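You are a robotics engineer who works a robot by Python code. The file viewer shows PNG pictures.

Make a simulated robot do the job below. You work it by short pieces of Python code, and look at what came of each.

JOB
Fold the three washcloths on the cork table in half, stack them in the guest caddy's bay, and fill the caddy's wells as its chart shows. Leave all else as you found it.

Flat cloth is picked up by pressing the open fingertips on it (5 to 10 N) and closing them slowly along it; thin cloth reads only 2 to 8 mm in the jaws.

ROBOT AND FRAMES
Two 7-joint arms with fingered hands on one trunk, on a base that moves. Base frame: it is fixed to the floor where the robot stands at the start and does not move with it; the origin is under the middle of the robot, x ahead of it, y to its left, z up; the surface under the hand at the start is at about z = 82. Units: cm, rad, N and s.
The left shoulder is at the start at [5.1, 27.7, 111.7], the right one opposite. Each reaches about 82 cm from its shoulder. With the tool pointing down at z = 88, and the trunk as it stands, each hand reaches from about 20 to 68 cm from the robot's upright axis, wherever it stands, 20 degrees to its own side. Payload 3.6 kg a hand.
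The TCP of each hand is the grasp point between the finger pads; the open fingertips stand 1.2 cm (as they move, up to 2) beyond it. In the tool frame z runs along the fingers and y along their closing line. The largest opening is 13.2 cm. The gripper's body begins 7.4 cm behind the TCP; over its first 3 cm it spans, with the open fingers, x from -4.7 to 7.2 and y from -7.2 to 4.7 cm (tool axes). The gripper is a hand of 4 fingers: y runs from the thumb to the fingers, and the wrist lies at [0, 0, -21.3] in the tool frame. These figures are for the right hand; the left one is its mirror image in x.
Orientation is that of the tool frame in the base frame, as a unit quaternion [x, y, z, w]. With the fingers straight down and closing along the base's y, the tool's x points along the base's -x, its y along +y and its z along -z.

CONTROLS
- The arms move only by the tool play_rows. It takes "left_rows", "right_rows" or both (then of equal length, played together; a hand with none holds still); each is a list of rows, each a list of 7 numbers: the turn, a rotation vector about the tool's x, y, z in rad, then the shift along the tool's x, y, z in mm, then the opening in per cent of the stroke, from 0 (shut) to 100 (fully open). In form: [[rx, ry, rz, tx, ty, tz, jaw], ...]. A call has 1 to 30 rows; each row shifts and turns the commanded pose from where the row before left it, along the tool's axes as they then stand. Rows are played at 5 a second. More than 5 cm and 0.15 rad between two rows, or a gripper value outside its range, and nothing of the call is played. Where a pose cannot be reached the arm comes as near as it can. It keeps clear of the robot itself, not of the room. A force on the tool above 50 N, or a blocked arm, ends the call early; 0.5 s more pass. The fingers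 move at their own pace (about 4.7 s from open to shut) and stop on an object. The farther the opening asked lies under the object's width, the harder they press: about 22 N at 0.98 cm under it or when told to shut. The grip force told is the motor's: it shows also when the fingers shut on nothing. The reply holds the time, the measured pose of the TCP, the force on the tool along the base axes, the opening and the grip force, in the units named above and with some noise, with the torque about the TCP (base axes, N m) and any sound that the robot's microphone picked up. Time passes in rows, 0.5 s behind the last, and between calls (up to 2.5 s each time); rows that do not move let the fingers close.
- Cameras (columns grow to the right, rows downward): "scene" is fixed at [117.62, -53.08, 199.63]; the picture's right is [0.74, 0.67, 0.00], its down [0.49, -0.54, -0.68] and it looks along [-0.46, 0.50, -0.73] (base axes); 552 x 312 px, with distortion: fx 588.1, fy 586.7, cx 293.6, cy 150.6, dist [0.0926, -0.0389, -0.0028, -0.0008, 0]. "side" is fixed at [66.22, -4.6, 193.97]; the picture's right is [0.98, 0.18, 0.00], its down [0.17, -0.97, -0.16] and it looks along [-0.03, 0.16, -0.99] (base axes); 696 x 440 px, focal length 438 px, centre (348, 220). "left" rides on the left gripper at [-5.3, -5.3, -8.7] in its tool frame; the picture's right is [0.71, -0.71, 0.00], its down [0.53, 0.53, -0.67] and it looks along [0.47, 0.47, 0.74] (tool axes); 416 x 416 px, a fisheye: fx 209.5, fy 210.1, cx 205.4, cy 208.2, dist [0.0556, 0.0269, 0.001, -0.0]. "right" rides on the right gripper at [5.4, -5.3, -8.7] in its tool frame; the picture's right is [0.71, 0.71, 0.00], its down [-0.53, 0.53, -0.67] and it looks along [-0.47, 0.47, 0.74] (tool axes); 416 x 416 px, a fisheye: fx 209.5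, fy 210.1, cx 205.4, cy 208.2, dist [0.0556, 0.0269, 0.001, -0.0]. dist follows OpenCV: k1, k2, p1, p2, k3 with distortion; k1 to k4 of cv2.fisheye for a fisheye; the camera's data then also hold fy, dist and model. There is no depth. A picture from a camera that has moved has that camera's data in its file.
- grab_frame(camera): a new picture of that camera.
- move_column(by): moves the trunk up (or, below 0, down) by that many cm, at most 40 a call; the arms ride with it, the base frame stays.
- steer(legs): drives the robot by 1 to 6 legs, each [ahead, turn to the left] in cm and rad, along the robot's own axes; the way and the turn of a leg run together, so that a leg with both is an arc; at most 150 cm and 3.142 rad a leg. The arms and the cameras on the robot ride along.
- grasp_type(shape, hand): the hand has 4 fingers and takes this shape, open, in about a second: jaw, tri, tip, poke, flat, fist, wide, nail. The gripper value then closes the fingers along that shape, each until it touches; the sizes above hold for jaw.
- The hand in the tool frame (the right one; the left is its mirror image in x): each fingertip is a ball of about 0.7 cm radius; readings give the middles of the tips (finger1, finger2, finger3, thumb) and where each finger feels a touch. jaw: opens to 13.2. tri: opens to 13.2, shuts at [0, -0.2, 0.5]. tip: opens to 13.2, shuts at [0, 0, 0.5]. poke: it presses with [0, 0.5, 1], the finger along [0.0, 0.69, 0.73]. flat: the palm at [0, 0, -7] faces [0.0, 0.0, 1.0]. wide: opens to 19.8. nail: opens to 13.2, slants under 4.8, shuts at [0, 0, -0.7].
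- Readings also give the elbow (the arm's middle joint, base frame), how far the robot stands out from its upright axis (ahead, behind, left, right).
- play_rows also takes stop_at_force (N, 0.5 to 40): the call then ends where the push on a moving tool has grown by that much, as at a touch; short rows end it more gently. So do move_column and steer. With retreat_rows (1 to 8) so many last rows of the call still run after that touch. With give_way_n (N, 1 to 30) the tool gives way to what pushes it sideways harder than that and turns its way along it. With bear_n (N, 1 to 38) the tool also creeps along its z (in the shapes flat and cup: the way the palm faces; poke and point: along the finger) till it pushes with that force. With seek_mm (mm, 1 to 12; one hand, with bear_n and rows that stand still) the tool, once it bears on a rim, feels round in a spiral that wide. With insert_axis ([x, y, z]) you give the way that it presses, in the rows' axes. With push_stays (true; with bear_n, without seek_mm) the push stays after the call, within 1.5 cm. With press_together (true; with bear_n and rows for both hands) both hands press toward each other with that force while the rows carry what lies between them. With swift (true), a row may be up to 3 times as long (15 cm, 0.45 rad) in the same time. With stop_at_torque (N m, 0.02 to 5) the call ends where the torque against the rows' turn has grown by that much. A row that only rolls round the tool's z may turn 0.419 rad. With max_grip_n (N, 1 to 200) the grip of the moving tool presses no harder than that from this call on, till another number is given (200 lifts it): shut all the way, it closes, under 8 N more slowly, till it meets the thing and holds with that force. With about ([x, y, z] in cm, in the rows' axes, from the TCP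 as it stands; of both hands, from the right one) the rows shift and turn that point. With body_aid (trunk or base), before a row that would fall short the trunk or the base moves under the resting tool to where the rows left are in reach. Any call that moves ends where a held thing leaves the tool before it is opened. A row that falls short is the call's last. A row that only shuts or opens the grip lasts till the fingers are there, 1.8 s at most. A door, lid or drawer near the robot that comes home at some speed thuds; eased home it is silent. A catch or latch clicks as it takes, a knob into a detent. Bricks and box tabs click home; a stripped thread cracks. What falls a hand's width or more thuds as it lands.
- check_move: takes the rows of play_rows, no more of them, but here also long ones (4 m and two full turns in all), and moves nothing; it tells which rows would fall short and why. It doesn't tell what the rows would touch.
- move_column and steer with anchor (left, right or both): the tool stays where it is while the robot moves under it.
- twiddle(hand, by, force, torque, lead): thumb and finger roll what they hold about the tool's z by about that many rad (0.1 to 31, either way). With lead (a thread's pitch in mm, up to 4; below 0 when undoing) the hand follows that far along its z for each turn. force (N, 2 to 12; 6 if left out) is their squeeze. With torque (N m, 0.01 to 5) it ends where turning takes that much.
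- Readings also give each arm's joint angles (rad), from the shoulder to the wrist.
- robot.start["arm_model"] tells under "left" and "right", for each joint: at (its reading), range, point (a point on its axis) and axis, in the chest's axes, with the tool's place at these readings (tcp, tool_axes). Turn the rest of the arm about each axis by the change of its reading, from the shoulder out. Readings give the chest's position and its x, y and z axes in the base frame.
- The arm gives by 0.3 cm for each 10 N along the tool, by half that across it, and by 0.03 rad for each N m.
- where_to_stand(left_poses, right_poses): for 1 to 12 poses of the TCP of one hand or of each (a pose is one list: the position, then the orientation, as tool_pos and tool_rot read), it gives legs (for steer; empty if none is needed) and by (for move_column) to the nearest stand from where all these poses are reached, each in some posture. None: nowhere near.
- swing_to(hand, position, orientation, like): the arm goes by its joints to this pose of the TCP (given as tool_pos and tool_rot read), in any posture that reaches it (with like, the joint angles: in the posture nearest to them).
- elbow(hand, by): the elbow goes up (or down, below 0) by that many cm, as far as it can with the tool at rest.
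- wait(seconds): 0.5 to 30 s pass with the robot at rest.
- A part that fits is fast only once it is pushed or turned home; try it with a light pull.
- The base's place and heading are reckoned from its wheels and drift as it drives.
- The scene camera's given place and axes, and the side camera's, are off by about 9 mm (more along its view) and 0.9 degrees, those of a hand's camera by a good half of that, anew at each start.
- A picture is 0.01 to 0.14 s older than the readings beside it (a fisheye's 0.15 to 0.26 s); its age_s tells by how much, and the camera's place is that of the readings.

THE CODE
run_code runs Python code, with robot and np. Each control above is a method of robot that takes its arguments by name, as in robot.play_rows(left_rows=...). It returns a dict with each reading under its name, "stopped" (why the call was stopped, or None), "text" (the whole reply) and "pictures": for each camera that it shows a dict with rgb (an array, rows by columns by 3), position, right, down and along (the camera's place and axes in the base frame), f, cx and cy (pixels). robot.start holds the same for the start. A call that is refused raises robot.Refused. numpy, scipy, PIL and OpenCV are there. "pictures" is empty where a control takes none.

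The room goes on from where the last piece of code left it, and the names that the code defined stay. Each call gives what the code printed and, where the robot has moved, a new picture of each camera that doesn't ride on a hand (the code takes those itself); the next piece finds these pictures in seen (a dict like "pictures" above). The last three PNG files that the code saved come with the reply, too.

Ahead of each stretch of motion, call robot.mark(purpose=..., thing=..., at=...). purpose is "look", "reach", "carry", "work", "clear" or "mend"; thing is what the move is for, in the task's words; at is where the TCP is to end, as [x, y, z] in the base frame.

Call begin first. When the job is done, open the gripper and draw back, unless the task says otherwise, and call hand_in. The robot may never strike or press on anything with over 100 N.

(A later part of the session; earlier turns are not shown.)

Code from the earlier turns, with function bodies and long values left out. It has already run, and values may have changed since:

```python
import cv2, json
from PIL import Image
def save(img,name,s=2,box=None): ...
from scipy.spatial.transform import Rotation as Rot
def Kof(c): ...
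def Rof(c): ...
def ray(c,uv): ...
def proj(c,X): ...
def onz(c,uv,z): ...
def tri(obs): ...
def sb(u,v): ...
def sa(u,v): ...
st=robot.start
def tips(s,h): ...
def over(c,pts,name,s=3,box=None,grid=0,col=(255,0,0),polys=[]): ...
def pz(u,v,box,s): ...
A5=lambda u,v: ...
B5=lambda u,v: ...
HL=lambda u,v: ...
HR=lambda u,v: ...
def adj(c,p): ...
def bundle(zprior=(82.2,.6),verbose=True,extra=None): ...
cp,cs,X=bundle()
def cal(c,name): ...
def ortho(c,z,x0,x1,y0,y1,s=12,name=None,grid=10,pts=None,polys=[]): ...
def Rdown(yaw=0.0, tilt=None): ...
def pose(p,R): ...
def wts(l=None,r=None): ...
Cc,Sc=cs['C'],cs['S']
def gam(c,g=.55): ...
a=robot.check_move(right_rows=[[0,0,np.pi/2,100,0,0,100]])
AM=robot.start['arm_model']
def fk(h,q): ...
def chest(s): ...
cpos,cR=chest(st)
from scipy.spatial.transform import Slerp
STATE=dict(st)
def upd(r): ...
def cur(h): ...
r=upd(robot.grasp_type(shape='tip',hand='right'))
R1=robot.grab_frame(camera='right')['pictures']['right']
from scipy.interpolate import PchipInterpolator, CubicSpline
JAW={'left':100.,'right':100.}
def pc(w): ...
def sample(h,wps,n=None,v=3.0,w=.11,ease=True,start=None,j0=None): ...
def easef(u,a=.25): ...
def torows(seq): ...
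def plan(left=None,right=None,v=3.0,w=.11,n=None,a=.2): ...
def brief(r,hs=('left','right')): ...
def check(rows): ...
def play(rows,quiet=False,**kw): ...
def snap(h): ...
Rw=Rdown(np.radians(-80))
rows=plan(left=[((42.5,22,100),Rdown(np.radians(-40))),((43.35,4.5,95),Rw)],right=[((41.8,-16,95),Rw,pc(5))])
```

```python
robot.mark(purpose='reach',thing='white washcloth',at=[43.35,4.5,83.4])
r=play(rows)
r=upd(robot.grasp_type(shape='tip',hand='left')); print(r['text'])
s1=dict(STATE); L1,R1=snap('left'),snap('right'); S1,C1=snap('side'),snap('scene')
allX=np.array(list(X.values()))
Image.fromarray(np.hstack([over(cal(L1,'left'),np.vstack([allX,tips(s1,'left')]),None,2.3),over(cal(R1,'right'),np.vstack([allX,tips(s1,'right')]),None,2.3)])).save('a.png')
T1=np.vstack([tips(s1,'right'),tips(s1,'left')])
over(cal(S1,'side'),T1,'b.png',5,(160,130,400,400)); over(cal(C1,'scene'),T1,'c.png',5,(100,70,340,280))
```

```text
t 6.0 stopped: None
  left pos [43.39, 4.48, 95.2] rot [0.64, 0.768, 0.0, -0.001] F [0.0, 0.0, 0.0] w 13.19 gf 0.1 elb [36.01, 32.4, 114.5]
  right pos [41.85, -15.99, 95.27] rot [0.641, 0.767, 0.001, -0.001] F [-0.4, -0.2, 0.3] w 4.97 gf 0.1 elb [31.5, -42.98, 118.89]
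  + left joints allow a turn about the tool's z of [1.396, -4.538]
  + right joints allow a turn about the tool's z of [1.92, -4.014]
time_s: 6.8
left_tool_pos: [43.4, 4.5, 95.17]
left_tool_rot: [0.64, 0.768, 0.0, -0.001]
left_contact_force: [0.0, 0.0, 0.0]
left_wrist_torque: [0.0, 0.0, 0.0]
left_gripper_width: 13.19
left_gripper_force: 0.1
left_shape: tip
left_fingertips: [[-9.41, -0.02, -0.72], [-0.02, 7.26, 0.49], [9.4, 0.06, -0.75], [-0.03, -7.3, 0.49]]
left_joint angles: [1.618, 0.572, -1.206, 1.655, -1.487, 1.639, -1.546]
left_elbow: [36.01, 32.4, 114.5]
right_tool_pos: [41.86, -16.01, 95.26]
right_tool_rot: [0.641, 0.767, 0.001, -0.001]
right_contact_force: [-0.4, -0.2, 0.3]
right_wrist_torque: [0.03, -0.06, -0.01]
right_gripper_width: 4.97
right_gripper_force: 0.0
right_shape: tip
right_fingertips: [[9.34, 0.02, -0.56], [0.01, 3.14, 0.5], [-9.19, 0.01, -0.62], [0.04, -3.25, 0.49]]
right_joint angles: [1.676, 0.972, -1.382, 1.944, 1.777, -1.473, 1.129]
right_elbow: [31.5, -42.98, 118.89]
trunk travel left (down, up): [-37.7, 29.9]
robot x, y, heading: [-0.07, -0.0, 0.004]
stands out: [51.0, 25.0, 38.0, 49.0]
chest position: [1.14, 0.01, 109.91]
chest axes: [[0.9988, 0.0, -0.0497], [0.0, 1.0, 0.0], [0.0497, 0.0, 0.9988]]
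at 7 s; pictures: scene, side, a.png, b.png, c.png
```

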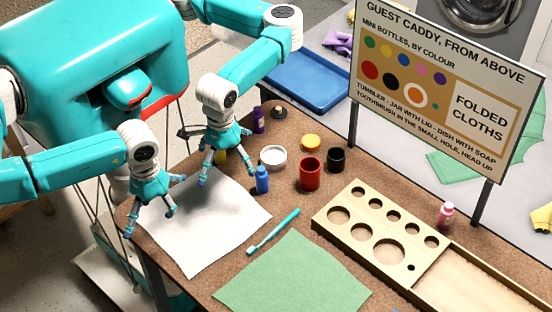

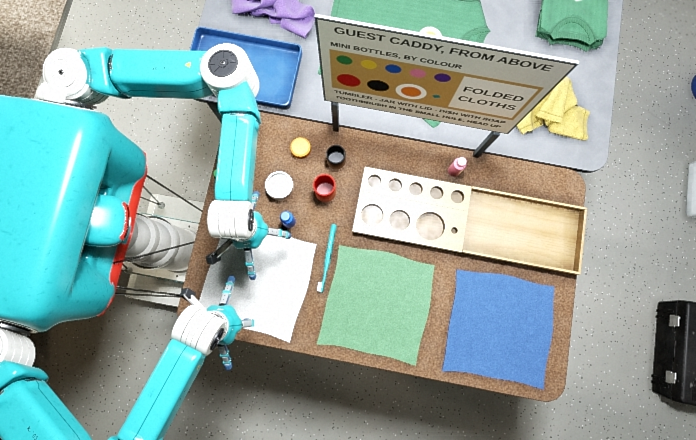

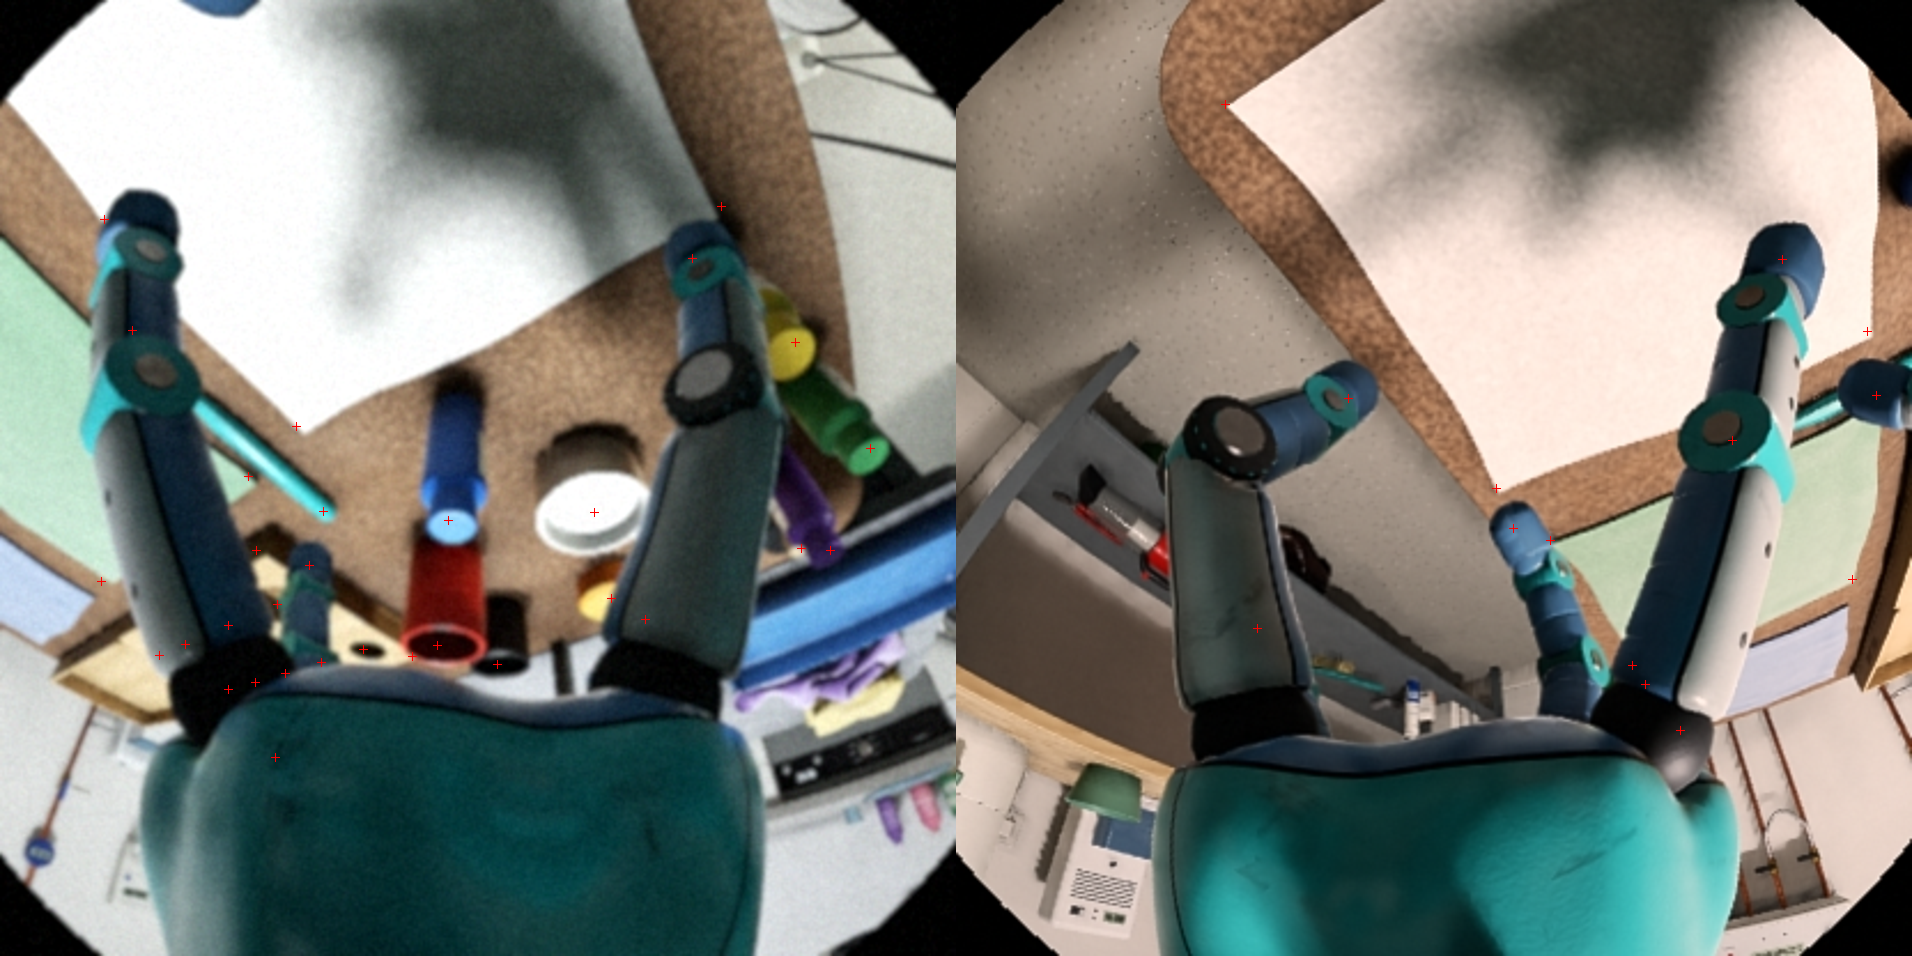

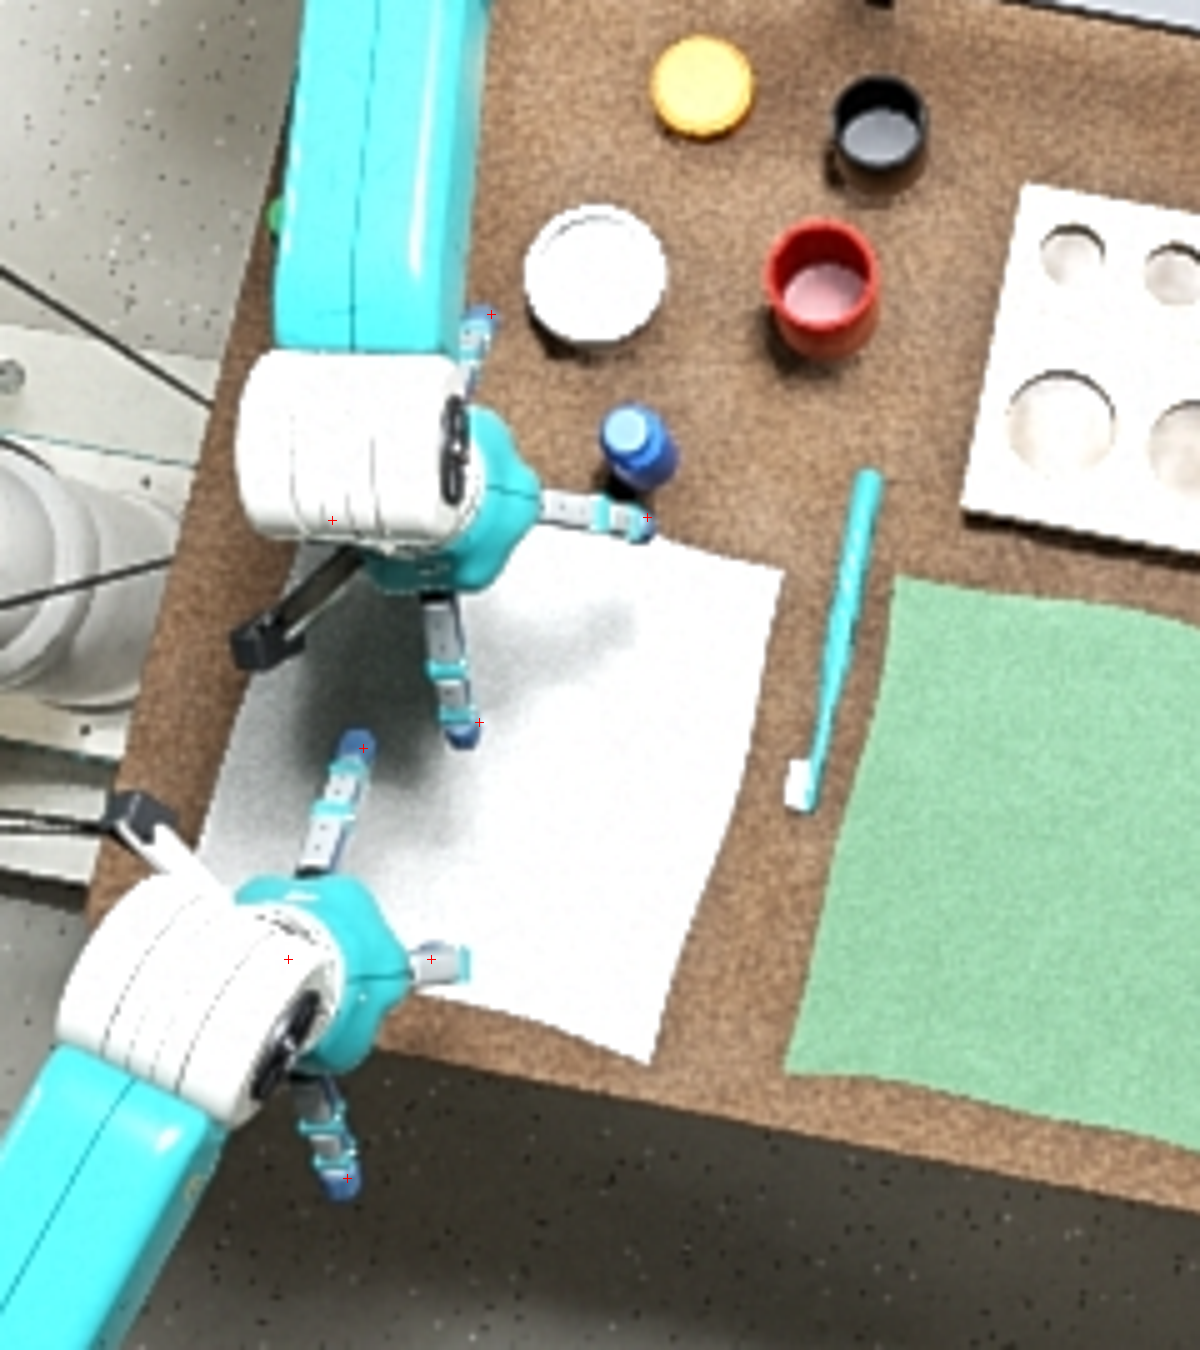

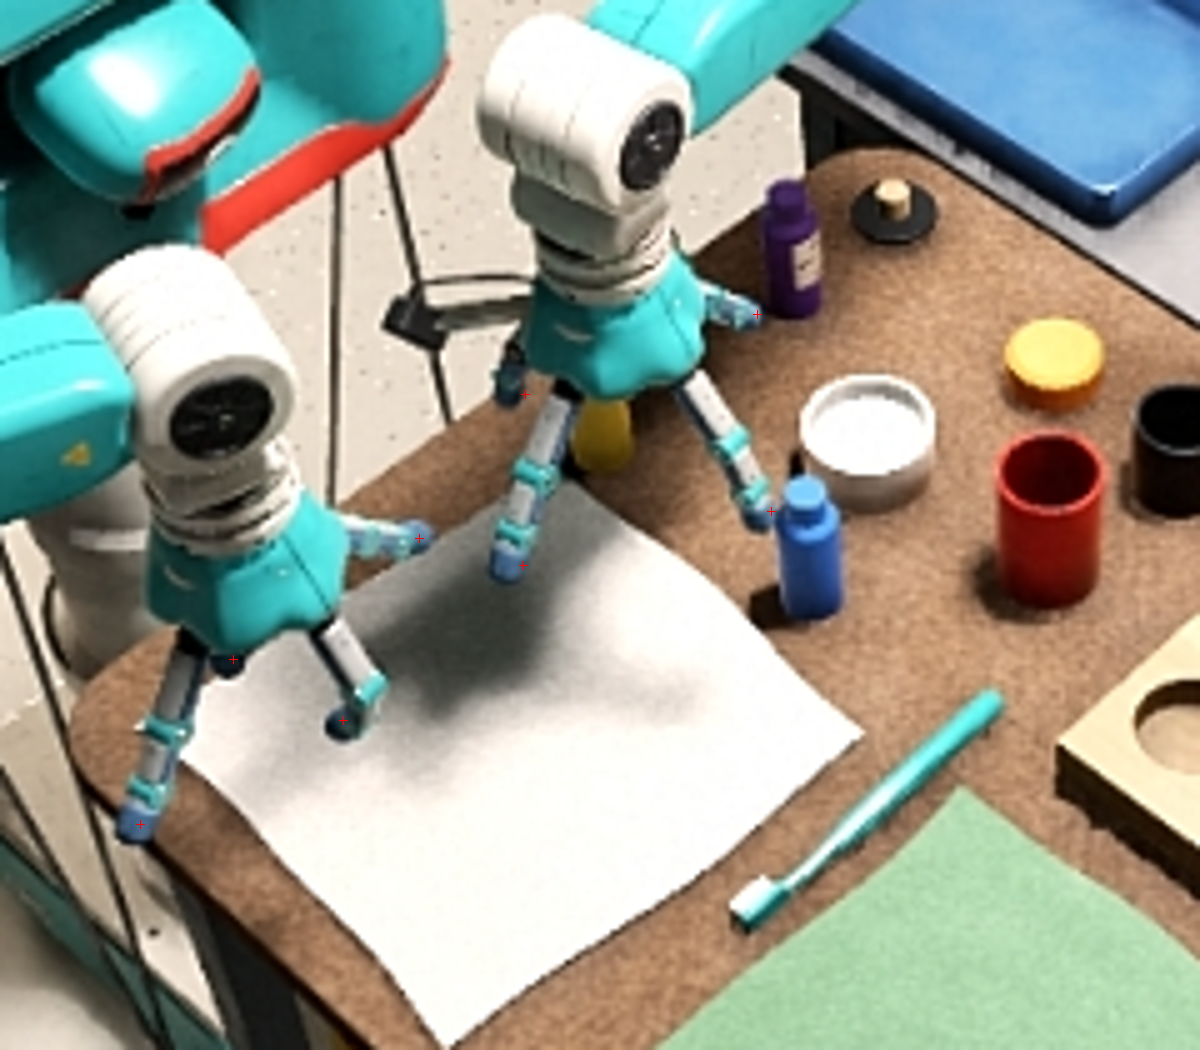

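```python
rows=plan(left=[((43.8,4.85,84.3),Rw,pc(5))],right=[((41.95,-15.9,84.3),Rw)],n=14)
r=play(rows)
still=lambda n,j:[[0,0,0,0,0,0,j]]*n
r=play({'left_rows':still(8,pc(5)),'right_rows':still(8,pc(5))},bear_n=7)
print(r['left_fingertips'],r['right_fingertips'])
def hands(name='a.png',s=2.2,hs=('left','right'),pts=None):
    ps=[snap(h) for h in hs]
    Image.fromarray(np.hstack([over(cal(p,h),pts,None,s) for p,h in zip(ps,hs)])).save(name); return ps
hands()
ortho(cal(R1,'right'),0,-100,260,-260,20,3,'b.png',20)
```

```text
t 10.3 stopped: None
  left pos [43.82, 4.78, 84.32] rot [0.644, 0.765, 0.003, 0.002] F [0.1, 0.1, 0.1] w 4.9 gf 0.1 elb [35.91, 32.52, 108.61]
  right pos [41.9, -15.92, 84.34] rot [0.644, 0.765, -0.001, 0.001] F [-0.1, 0.0, 0.3] w 4.97 gf 0.1 elb [32.79, -42.3, 113.19]
  + left joints allow a turn about the tool's z of [1.396, -4.712]
  + right joints allow a turn about the tool's z of [1.745, -4.189]
t 12.3 stopped: None
  left pos [43.79, 4.82, 83.33] rot [0.644, 0.765, 0.003, 0.002] F [-0.6, 0.9, 7.9] w 4.93 gf 0.0 elb [35.9, 32.41, 107.99]
  right pos [41.93, -15.92, 83.82] rot [0.644, 0.765, 0.001, 0.002] F [0.0, 0.1, 6.4] w 4.93 gf 0.1 elb [32.8, -42.3, 112.91]
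  + left_mean force [-0.05, 0.49, 4.31]
  + right_mean force [0.02, 0.07, 5.13]
  + left joints allow a turn about the tool's z of [1.396, -4.712]
  + right joints allow a turn about the tool's z of [1.745, -4.189]
[[-9.59, 0.01, -0.96], [0.01, 3.31, 0.52], [9.62, 0.0, -0.89], [0.02, -3.22, 0.53]] [[9.34, 0.02, -0.56], [0.01, 3.14, 0.5], [-9.19, 0.01, -0.62], [0.04, -3.25, 0.49]]
at 12 s; pictures: scene, side, a.png, b.png
```

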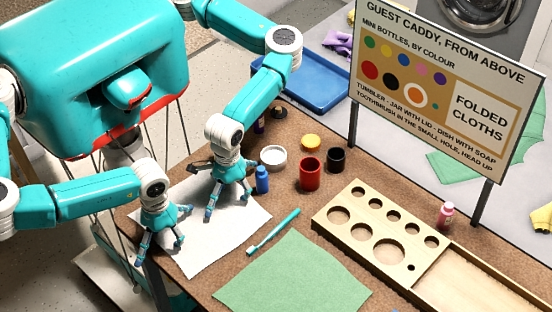

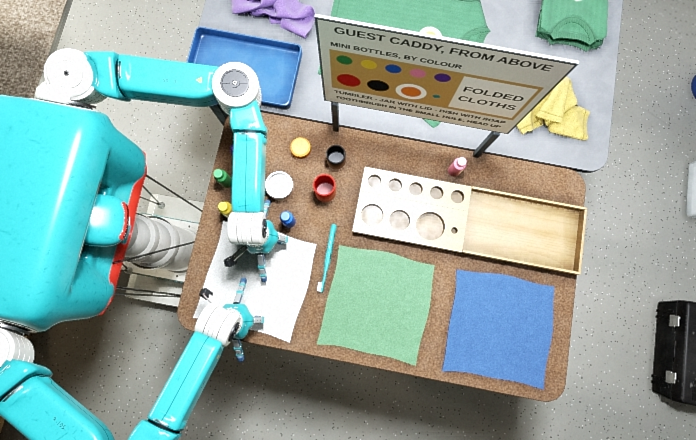

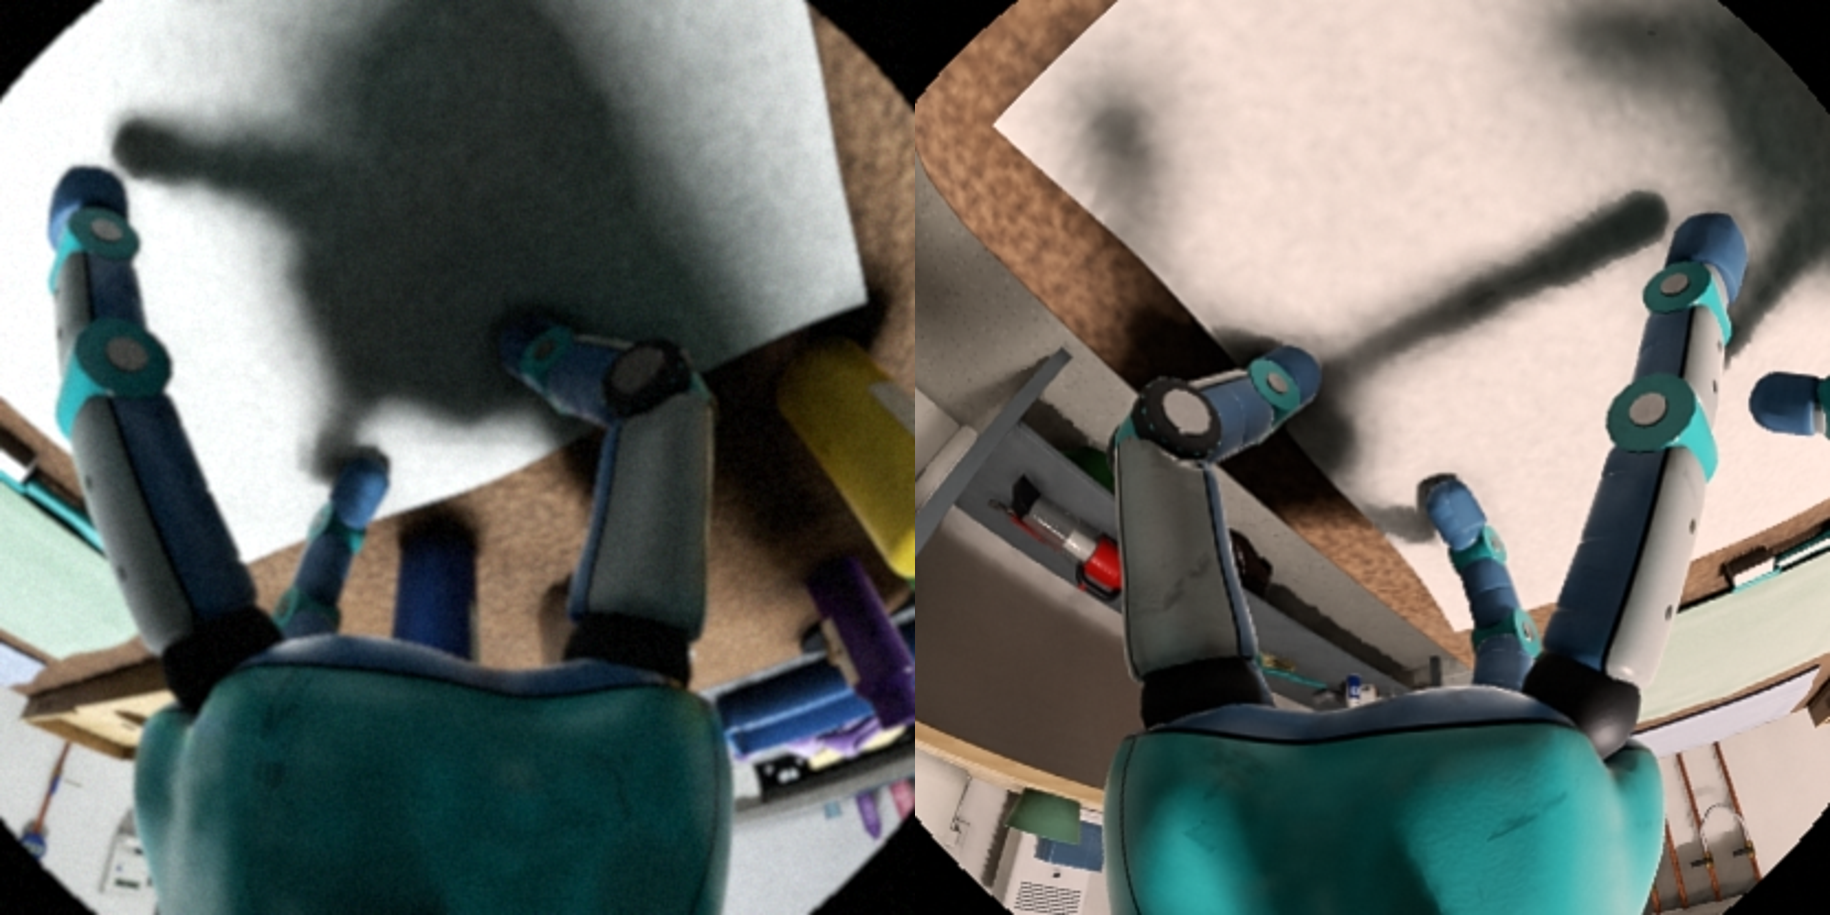

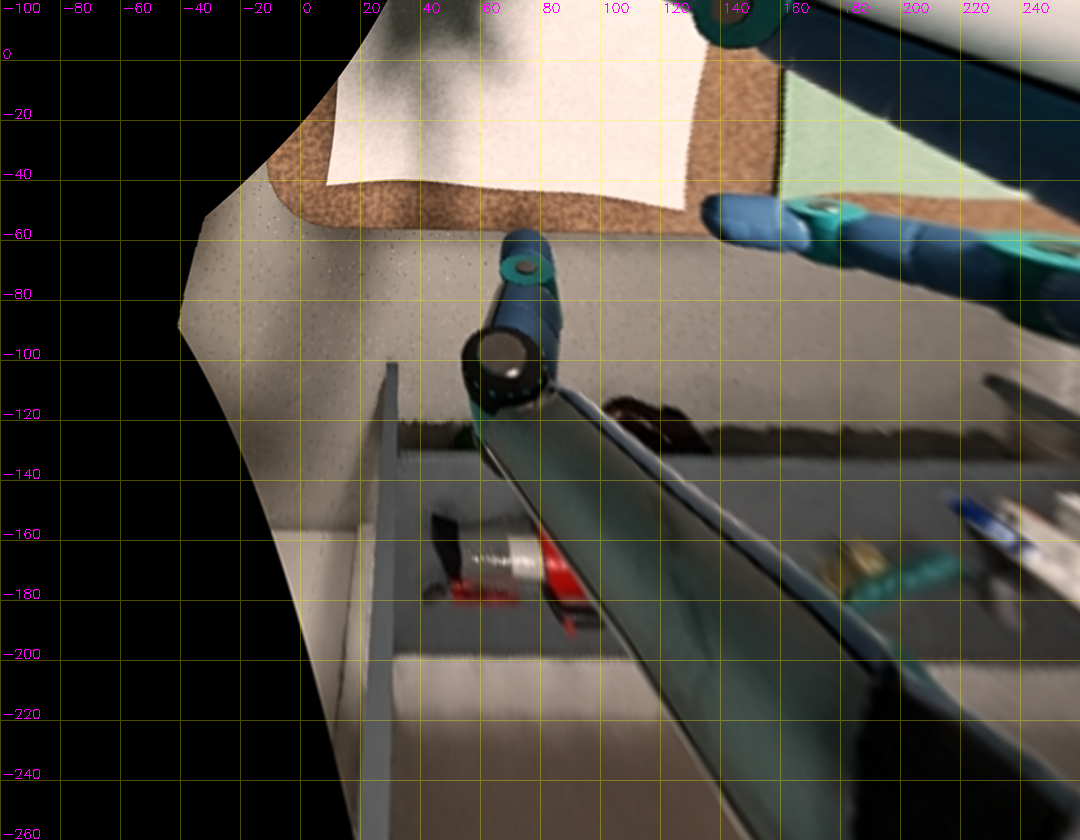

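```python
robot.mark(purpose='work',thing='white washcloth: pinch the middle line and lift it folded',at=[43.35,4.5,99])
cl=[[0,0,0,0,0,0,float(j)] for j in np.r_[np.linspace(pc(5),0,13)[1:],0,0]]
r=play({'left_rows':cl,'right_rows':cl},bear_n=7)
print(r['left_fingertips'],r['right_fingertips'])
hands();
```

```text
t 18.1 stopped: None
  left pos [43.73, 4.73, 82.97] rot [0.645, 0.764, 0.0, 0.002] F [-2.7, -0.6, 7.2] w 1.47 gf 21.8 elb [35.8, 32.41, 107.8]
  right pos [41.96, -15.88, 83.42] rot [0.645, 0.764, 0.002, 0.0] F [-0.1, -0.5, 6.5] w 1.54 gf 21.6 elb [32.8, -42.31, 112.59]
  + left_mean force [-1.7, -0.06, 6.32]
  + right_mean force [-0.96, -0.77, 6.25]
  + left joints allow a turn about the tool's z of [1.396, -4.712]
  + right joints allow a turn about the tool's z of [1.745, -4.189]
[[-7.92, 0.01, 0.18], [-0.01, 0.68, 0.08], [7.58, -0.01, 0.43], [0.07, -0.91, 0.27]] [[8.01, 0.03, 0.2], [0.0, 0.71, 0.12], [-7.51, -0.05, 0.46], [0.01, -0.64, 0.07]]
at 18 s; pictures: scene, side, a.png
```

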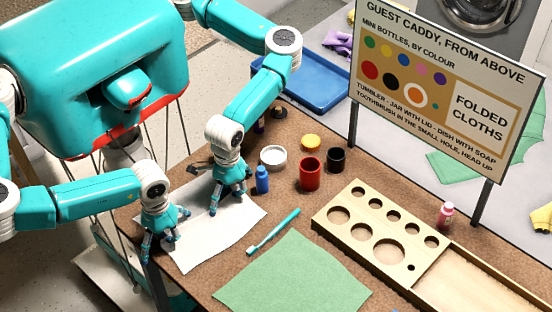

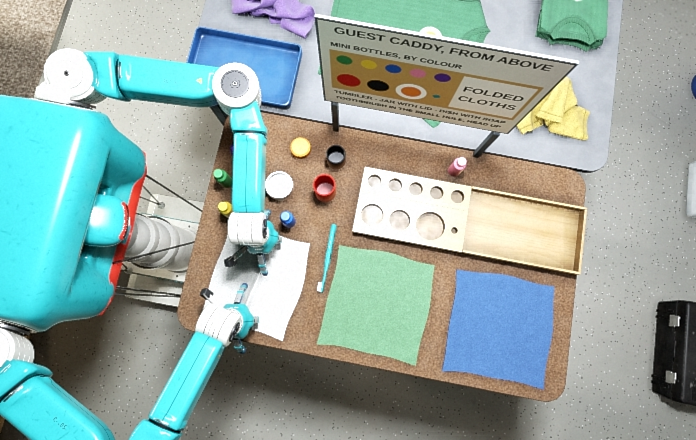

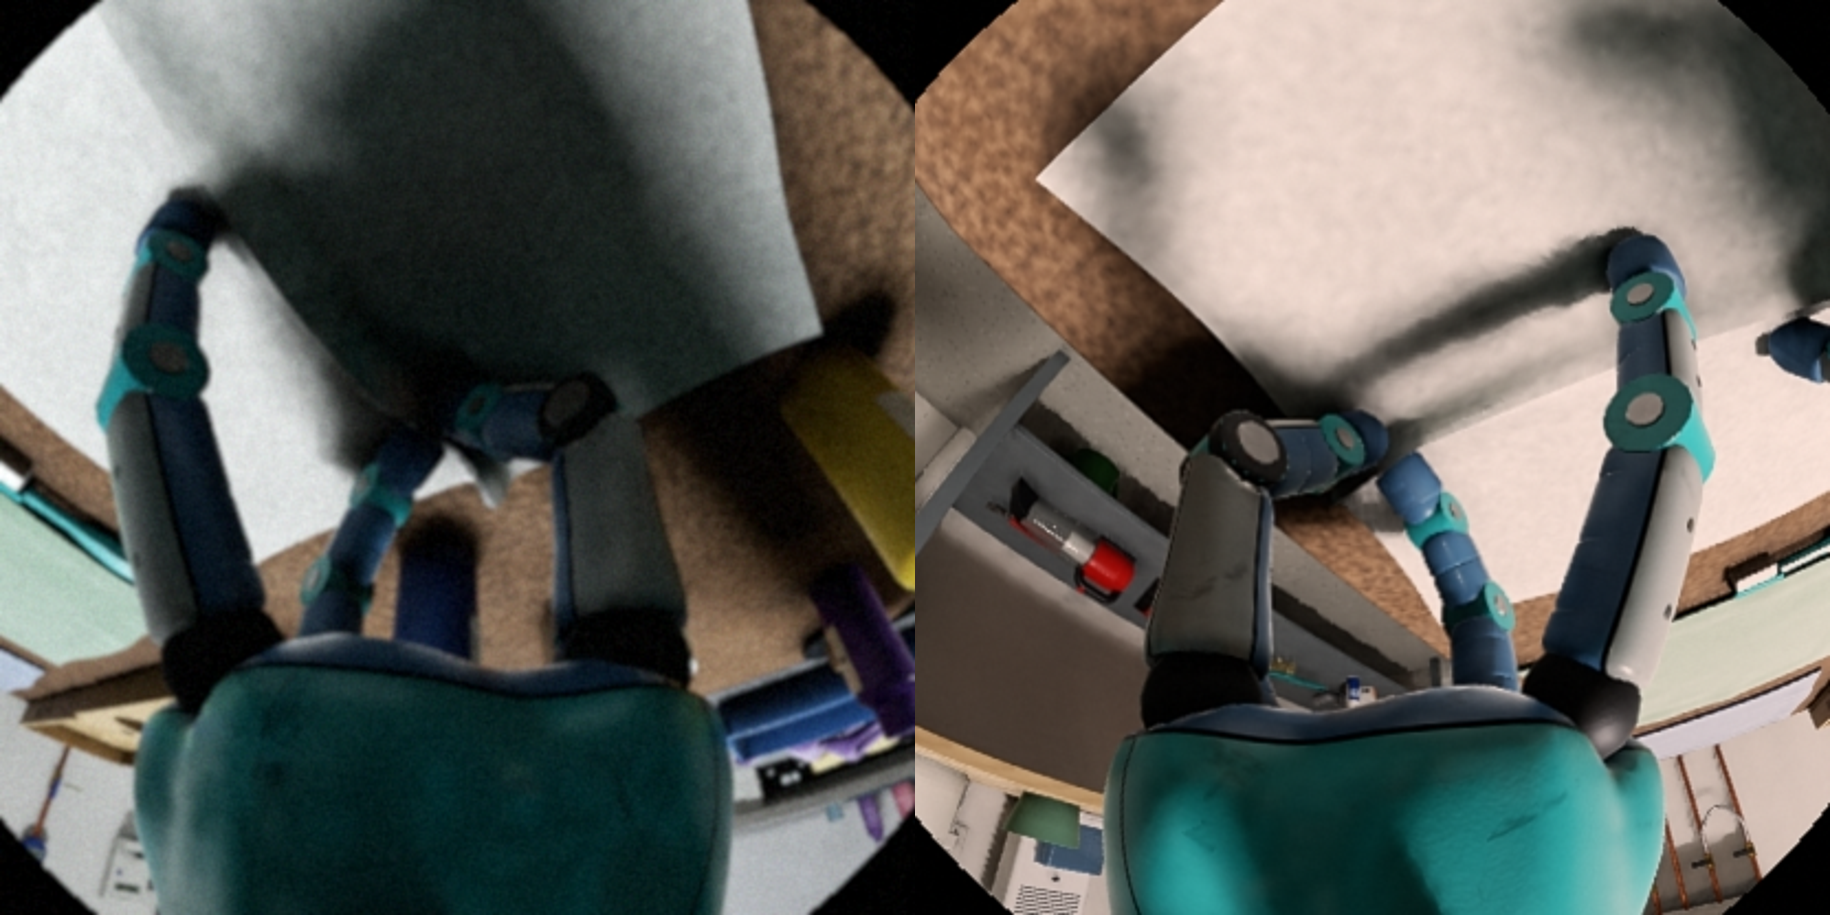

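```python
pl,_=cur('left'); pr,_=cur('right')
rows=plan(left=[((pl[0],pl[1]-.15,99),Rw)],right=[((pr[0],pr[1]+.15,99.4),Rw)],n=15,a=.35)
r=play(rows)
print(r['left_fingertips'],r['right_fingertips'])
hands();
save(snap('scene'),'b.png',5,(100,70,340,290))
```

```text
t 21.4 stopped: None
  left pos [43.81, 4.62, 98.67] rot [0.644, 0.765, 0.001, 0.002] F [0.1, 0.0, -0.3] w 1.47 gf 21.8 elb [35.82, 32.29, 116.4]
  right pos [41.91, -15.67, 99.04] rot [0.643, 0.766, 0.0, 0.001] F [-0.3, -0.1, -0.2] w 1.36 gf 22.6 elb [31.19, -42.61, 120.71]
  + left joints allow a turn about the tool's z of [1.396, -5.411]
  + right joints allow a turn about the tool's z of [1.92, -4.189]
[[-7.57, -0.05, 0.38], [-0.01, 0.68, 0.08], [7.47, -0.03, 0.37], [0.07, -0.91, 0.27]] [[7.47, 0.02, 0.39], [0.05, 0.74, 0.22], [-7.51, -0.05, 0.46], [0.0, -0.64, 0.2]]
at 24 s; pictures: scene, side, a.png, b.png
```

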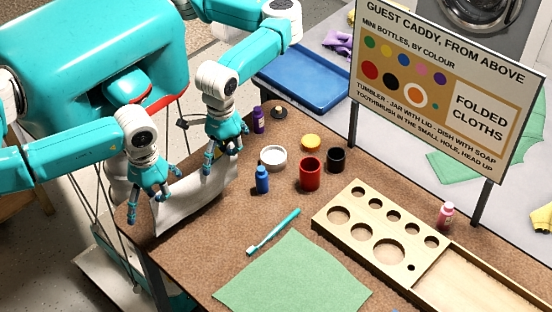

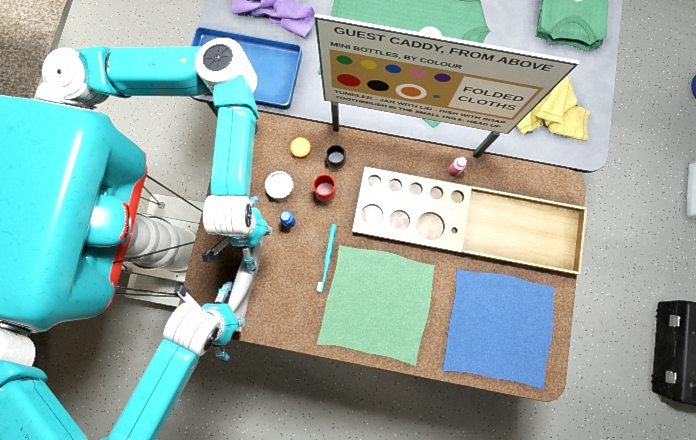

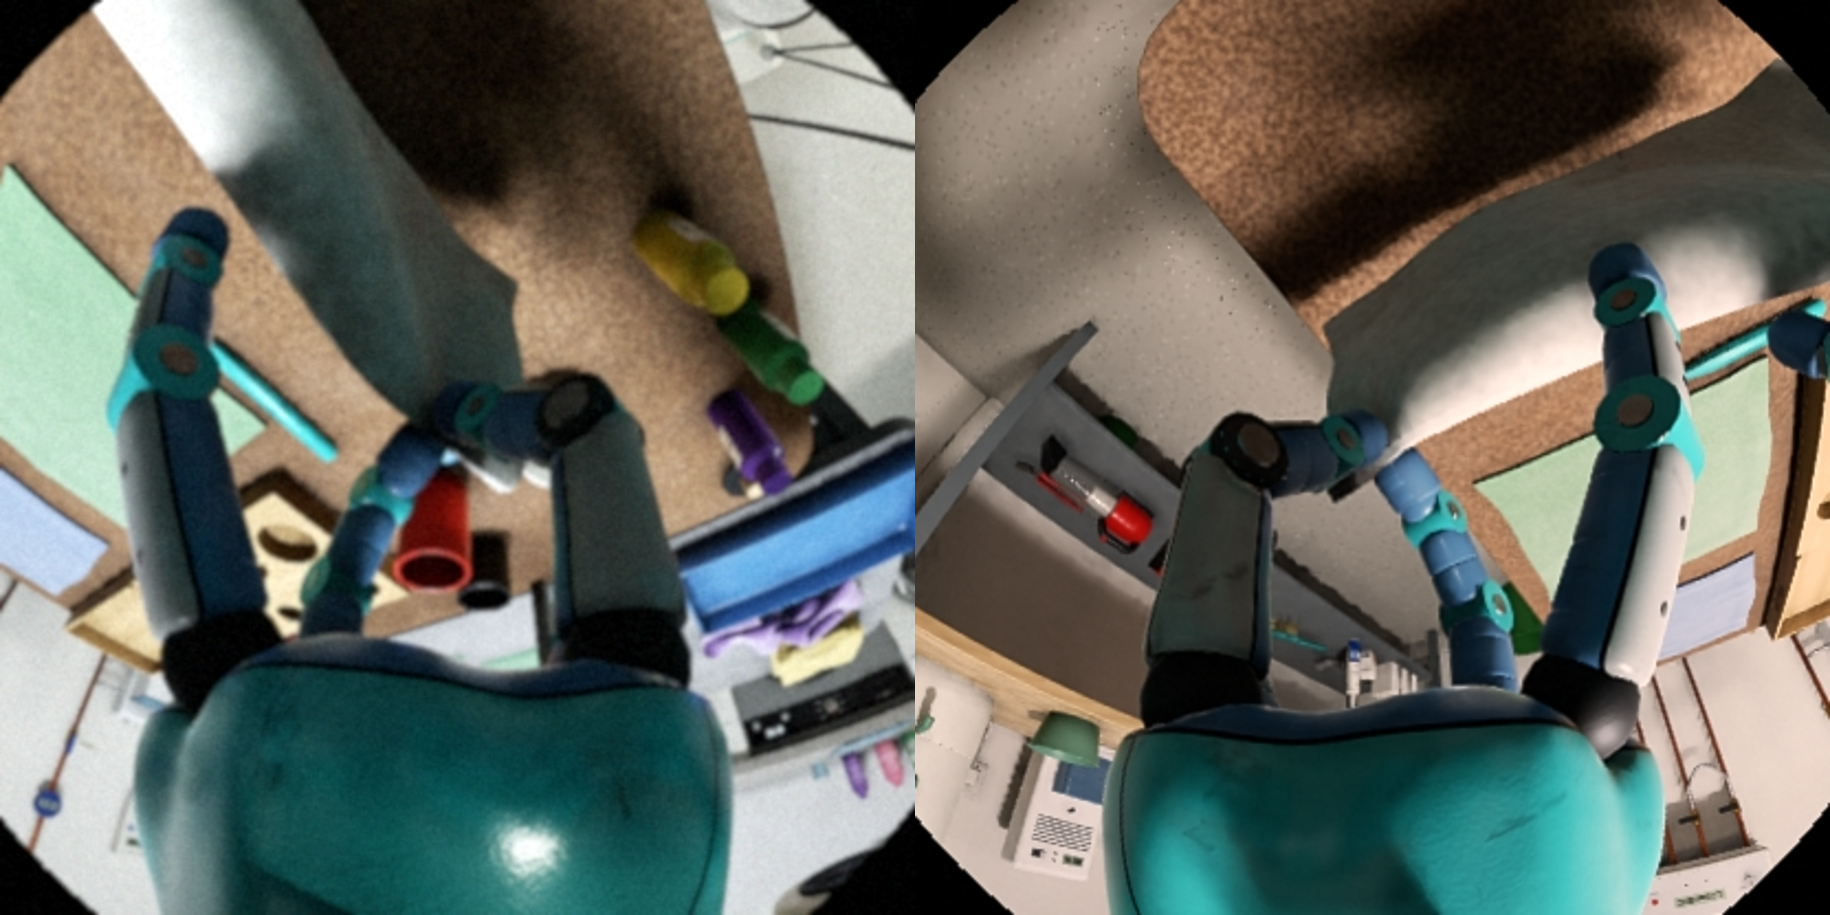

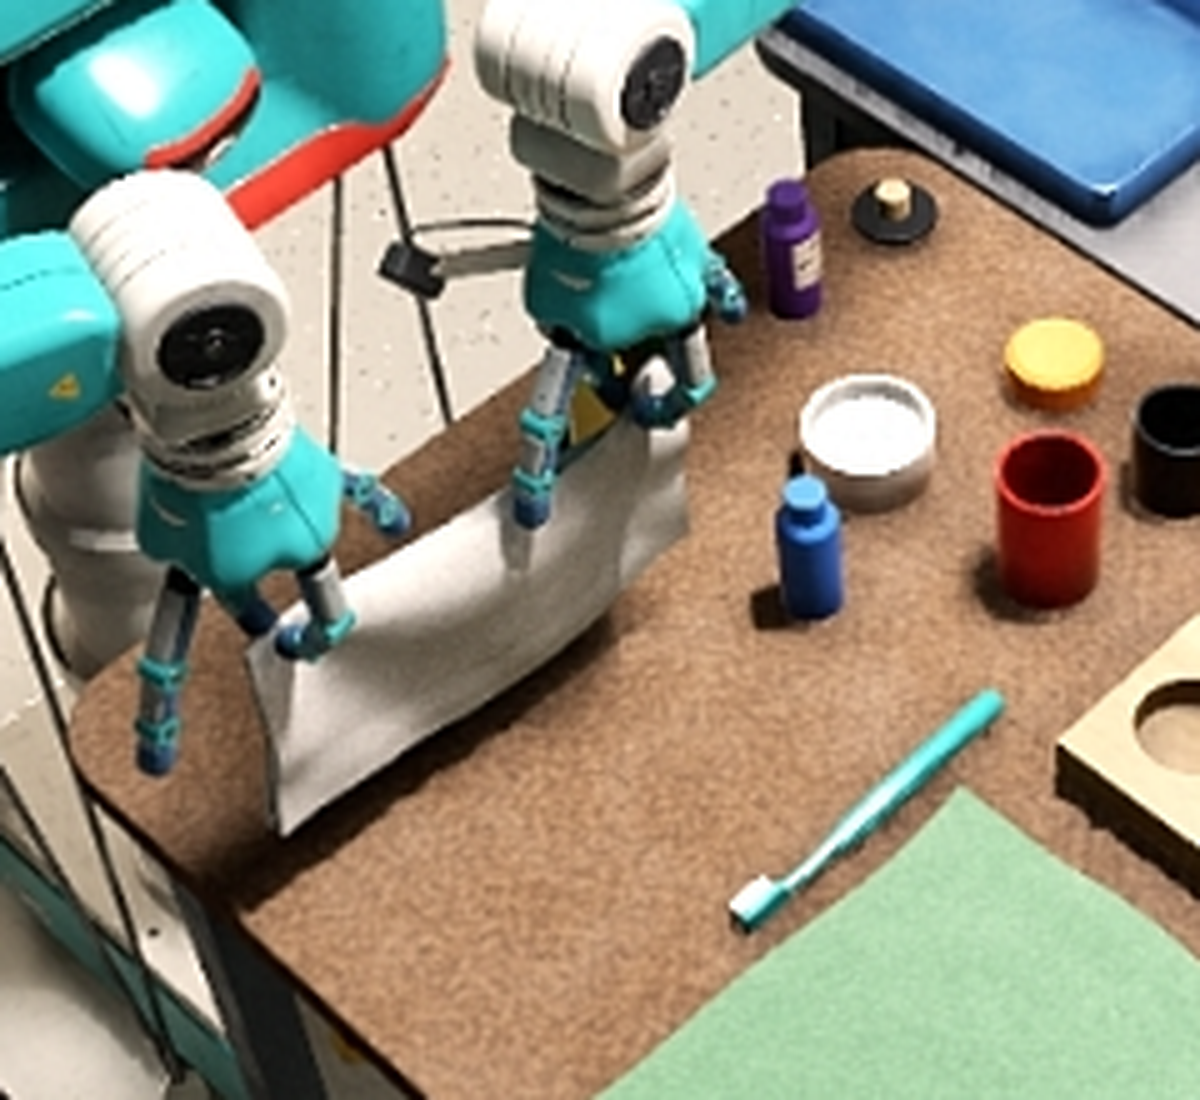

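```python
R3=snap('right')
def pano(c,az0,az1,e0,e1,s=10,name=None):
    az=np.radians(np.arange(az1,az0,-1/s)); el=np.radians(np.arange(e1,e0,-1/s)); A,E=np.meshgrid(az,el)
    D=np.c_[(np.cos(E)*np.cos(A)).ravel(),(np.cos(E)*np.sin(A)).ravel(),np.sin(E).ravel()]
    uv=proj(c,c['position']+D*100).astype(np.float32).reshape(*A.shape,2)
    im=cv2.remap(c['rgb'],uv[...,0],uv[...,1],cv2.INTER_CUBIC)
    for e in range(int(e0/10)*10,int(e1),10):
        y=int((e1-e)*s); cv2.line(im,(0,y),(im.shape[1],y),(255,255,0),1); cv2.putText(im,str(e),(2,y-2),0,.5,(255,0,255),1)
    for a in range(int(az0/10)*10,int(az1),10):
        x=int((az1-a)*s); cv2.line(im,(x,0),(x,12),(255,255,0),1); cv2.putText(im,str(a),(x,24),0,.5,(255,0,255),1)
    if name: Image.fromarray(im).save(name)
    return im
print(R1['position'],R3['position'])
Image.fromarray(np.vstack([pano(cal(R1,'right'),-130,0,-60,25,10),pano(cal(R3,'right'),-130,0,-60,25,10)])).save('a.png')
```

```text
[ 35.59 -11.63 104.06] [ 35.7  -11.21 107.76]
at 24 s; pictures: a.png
```

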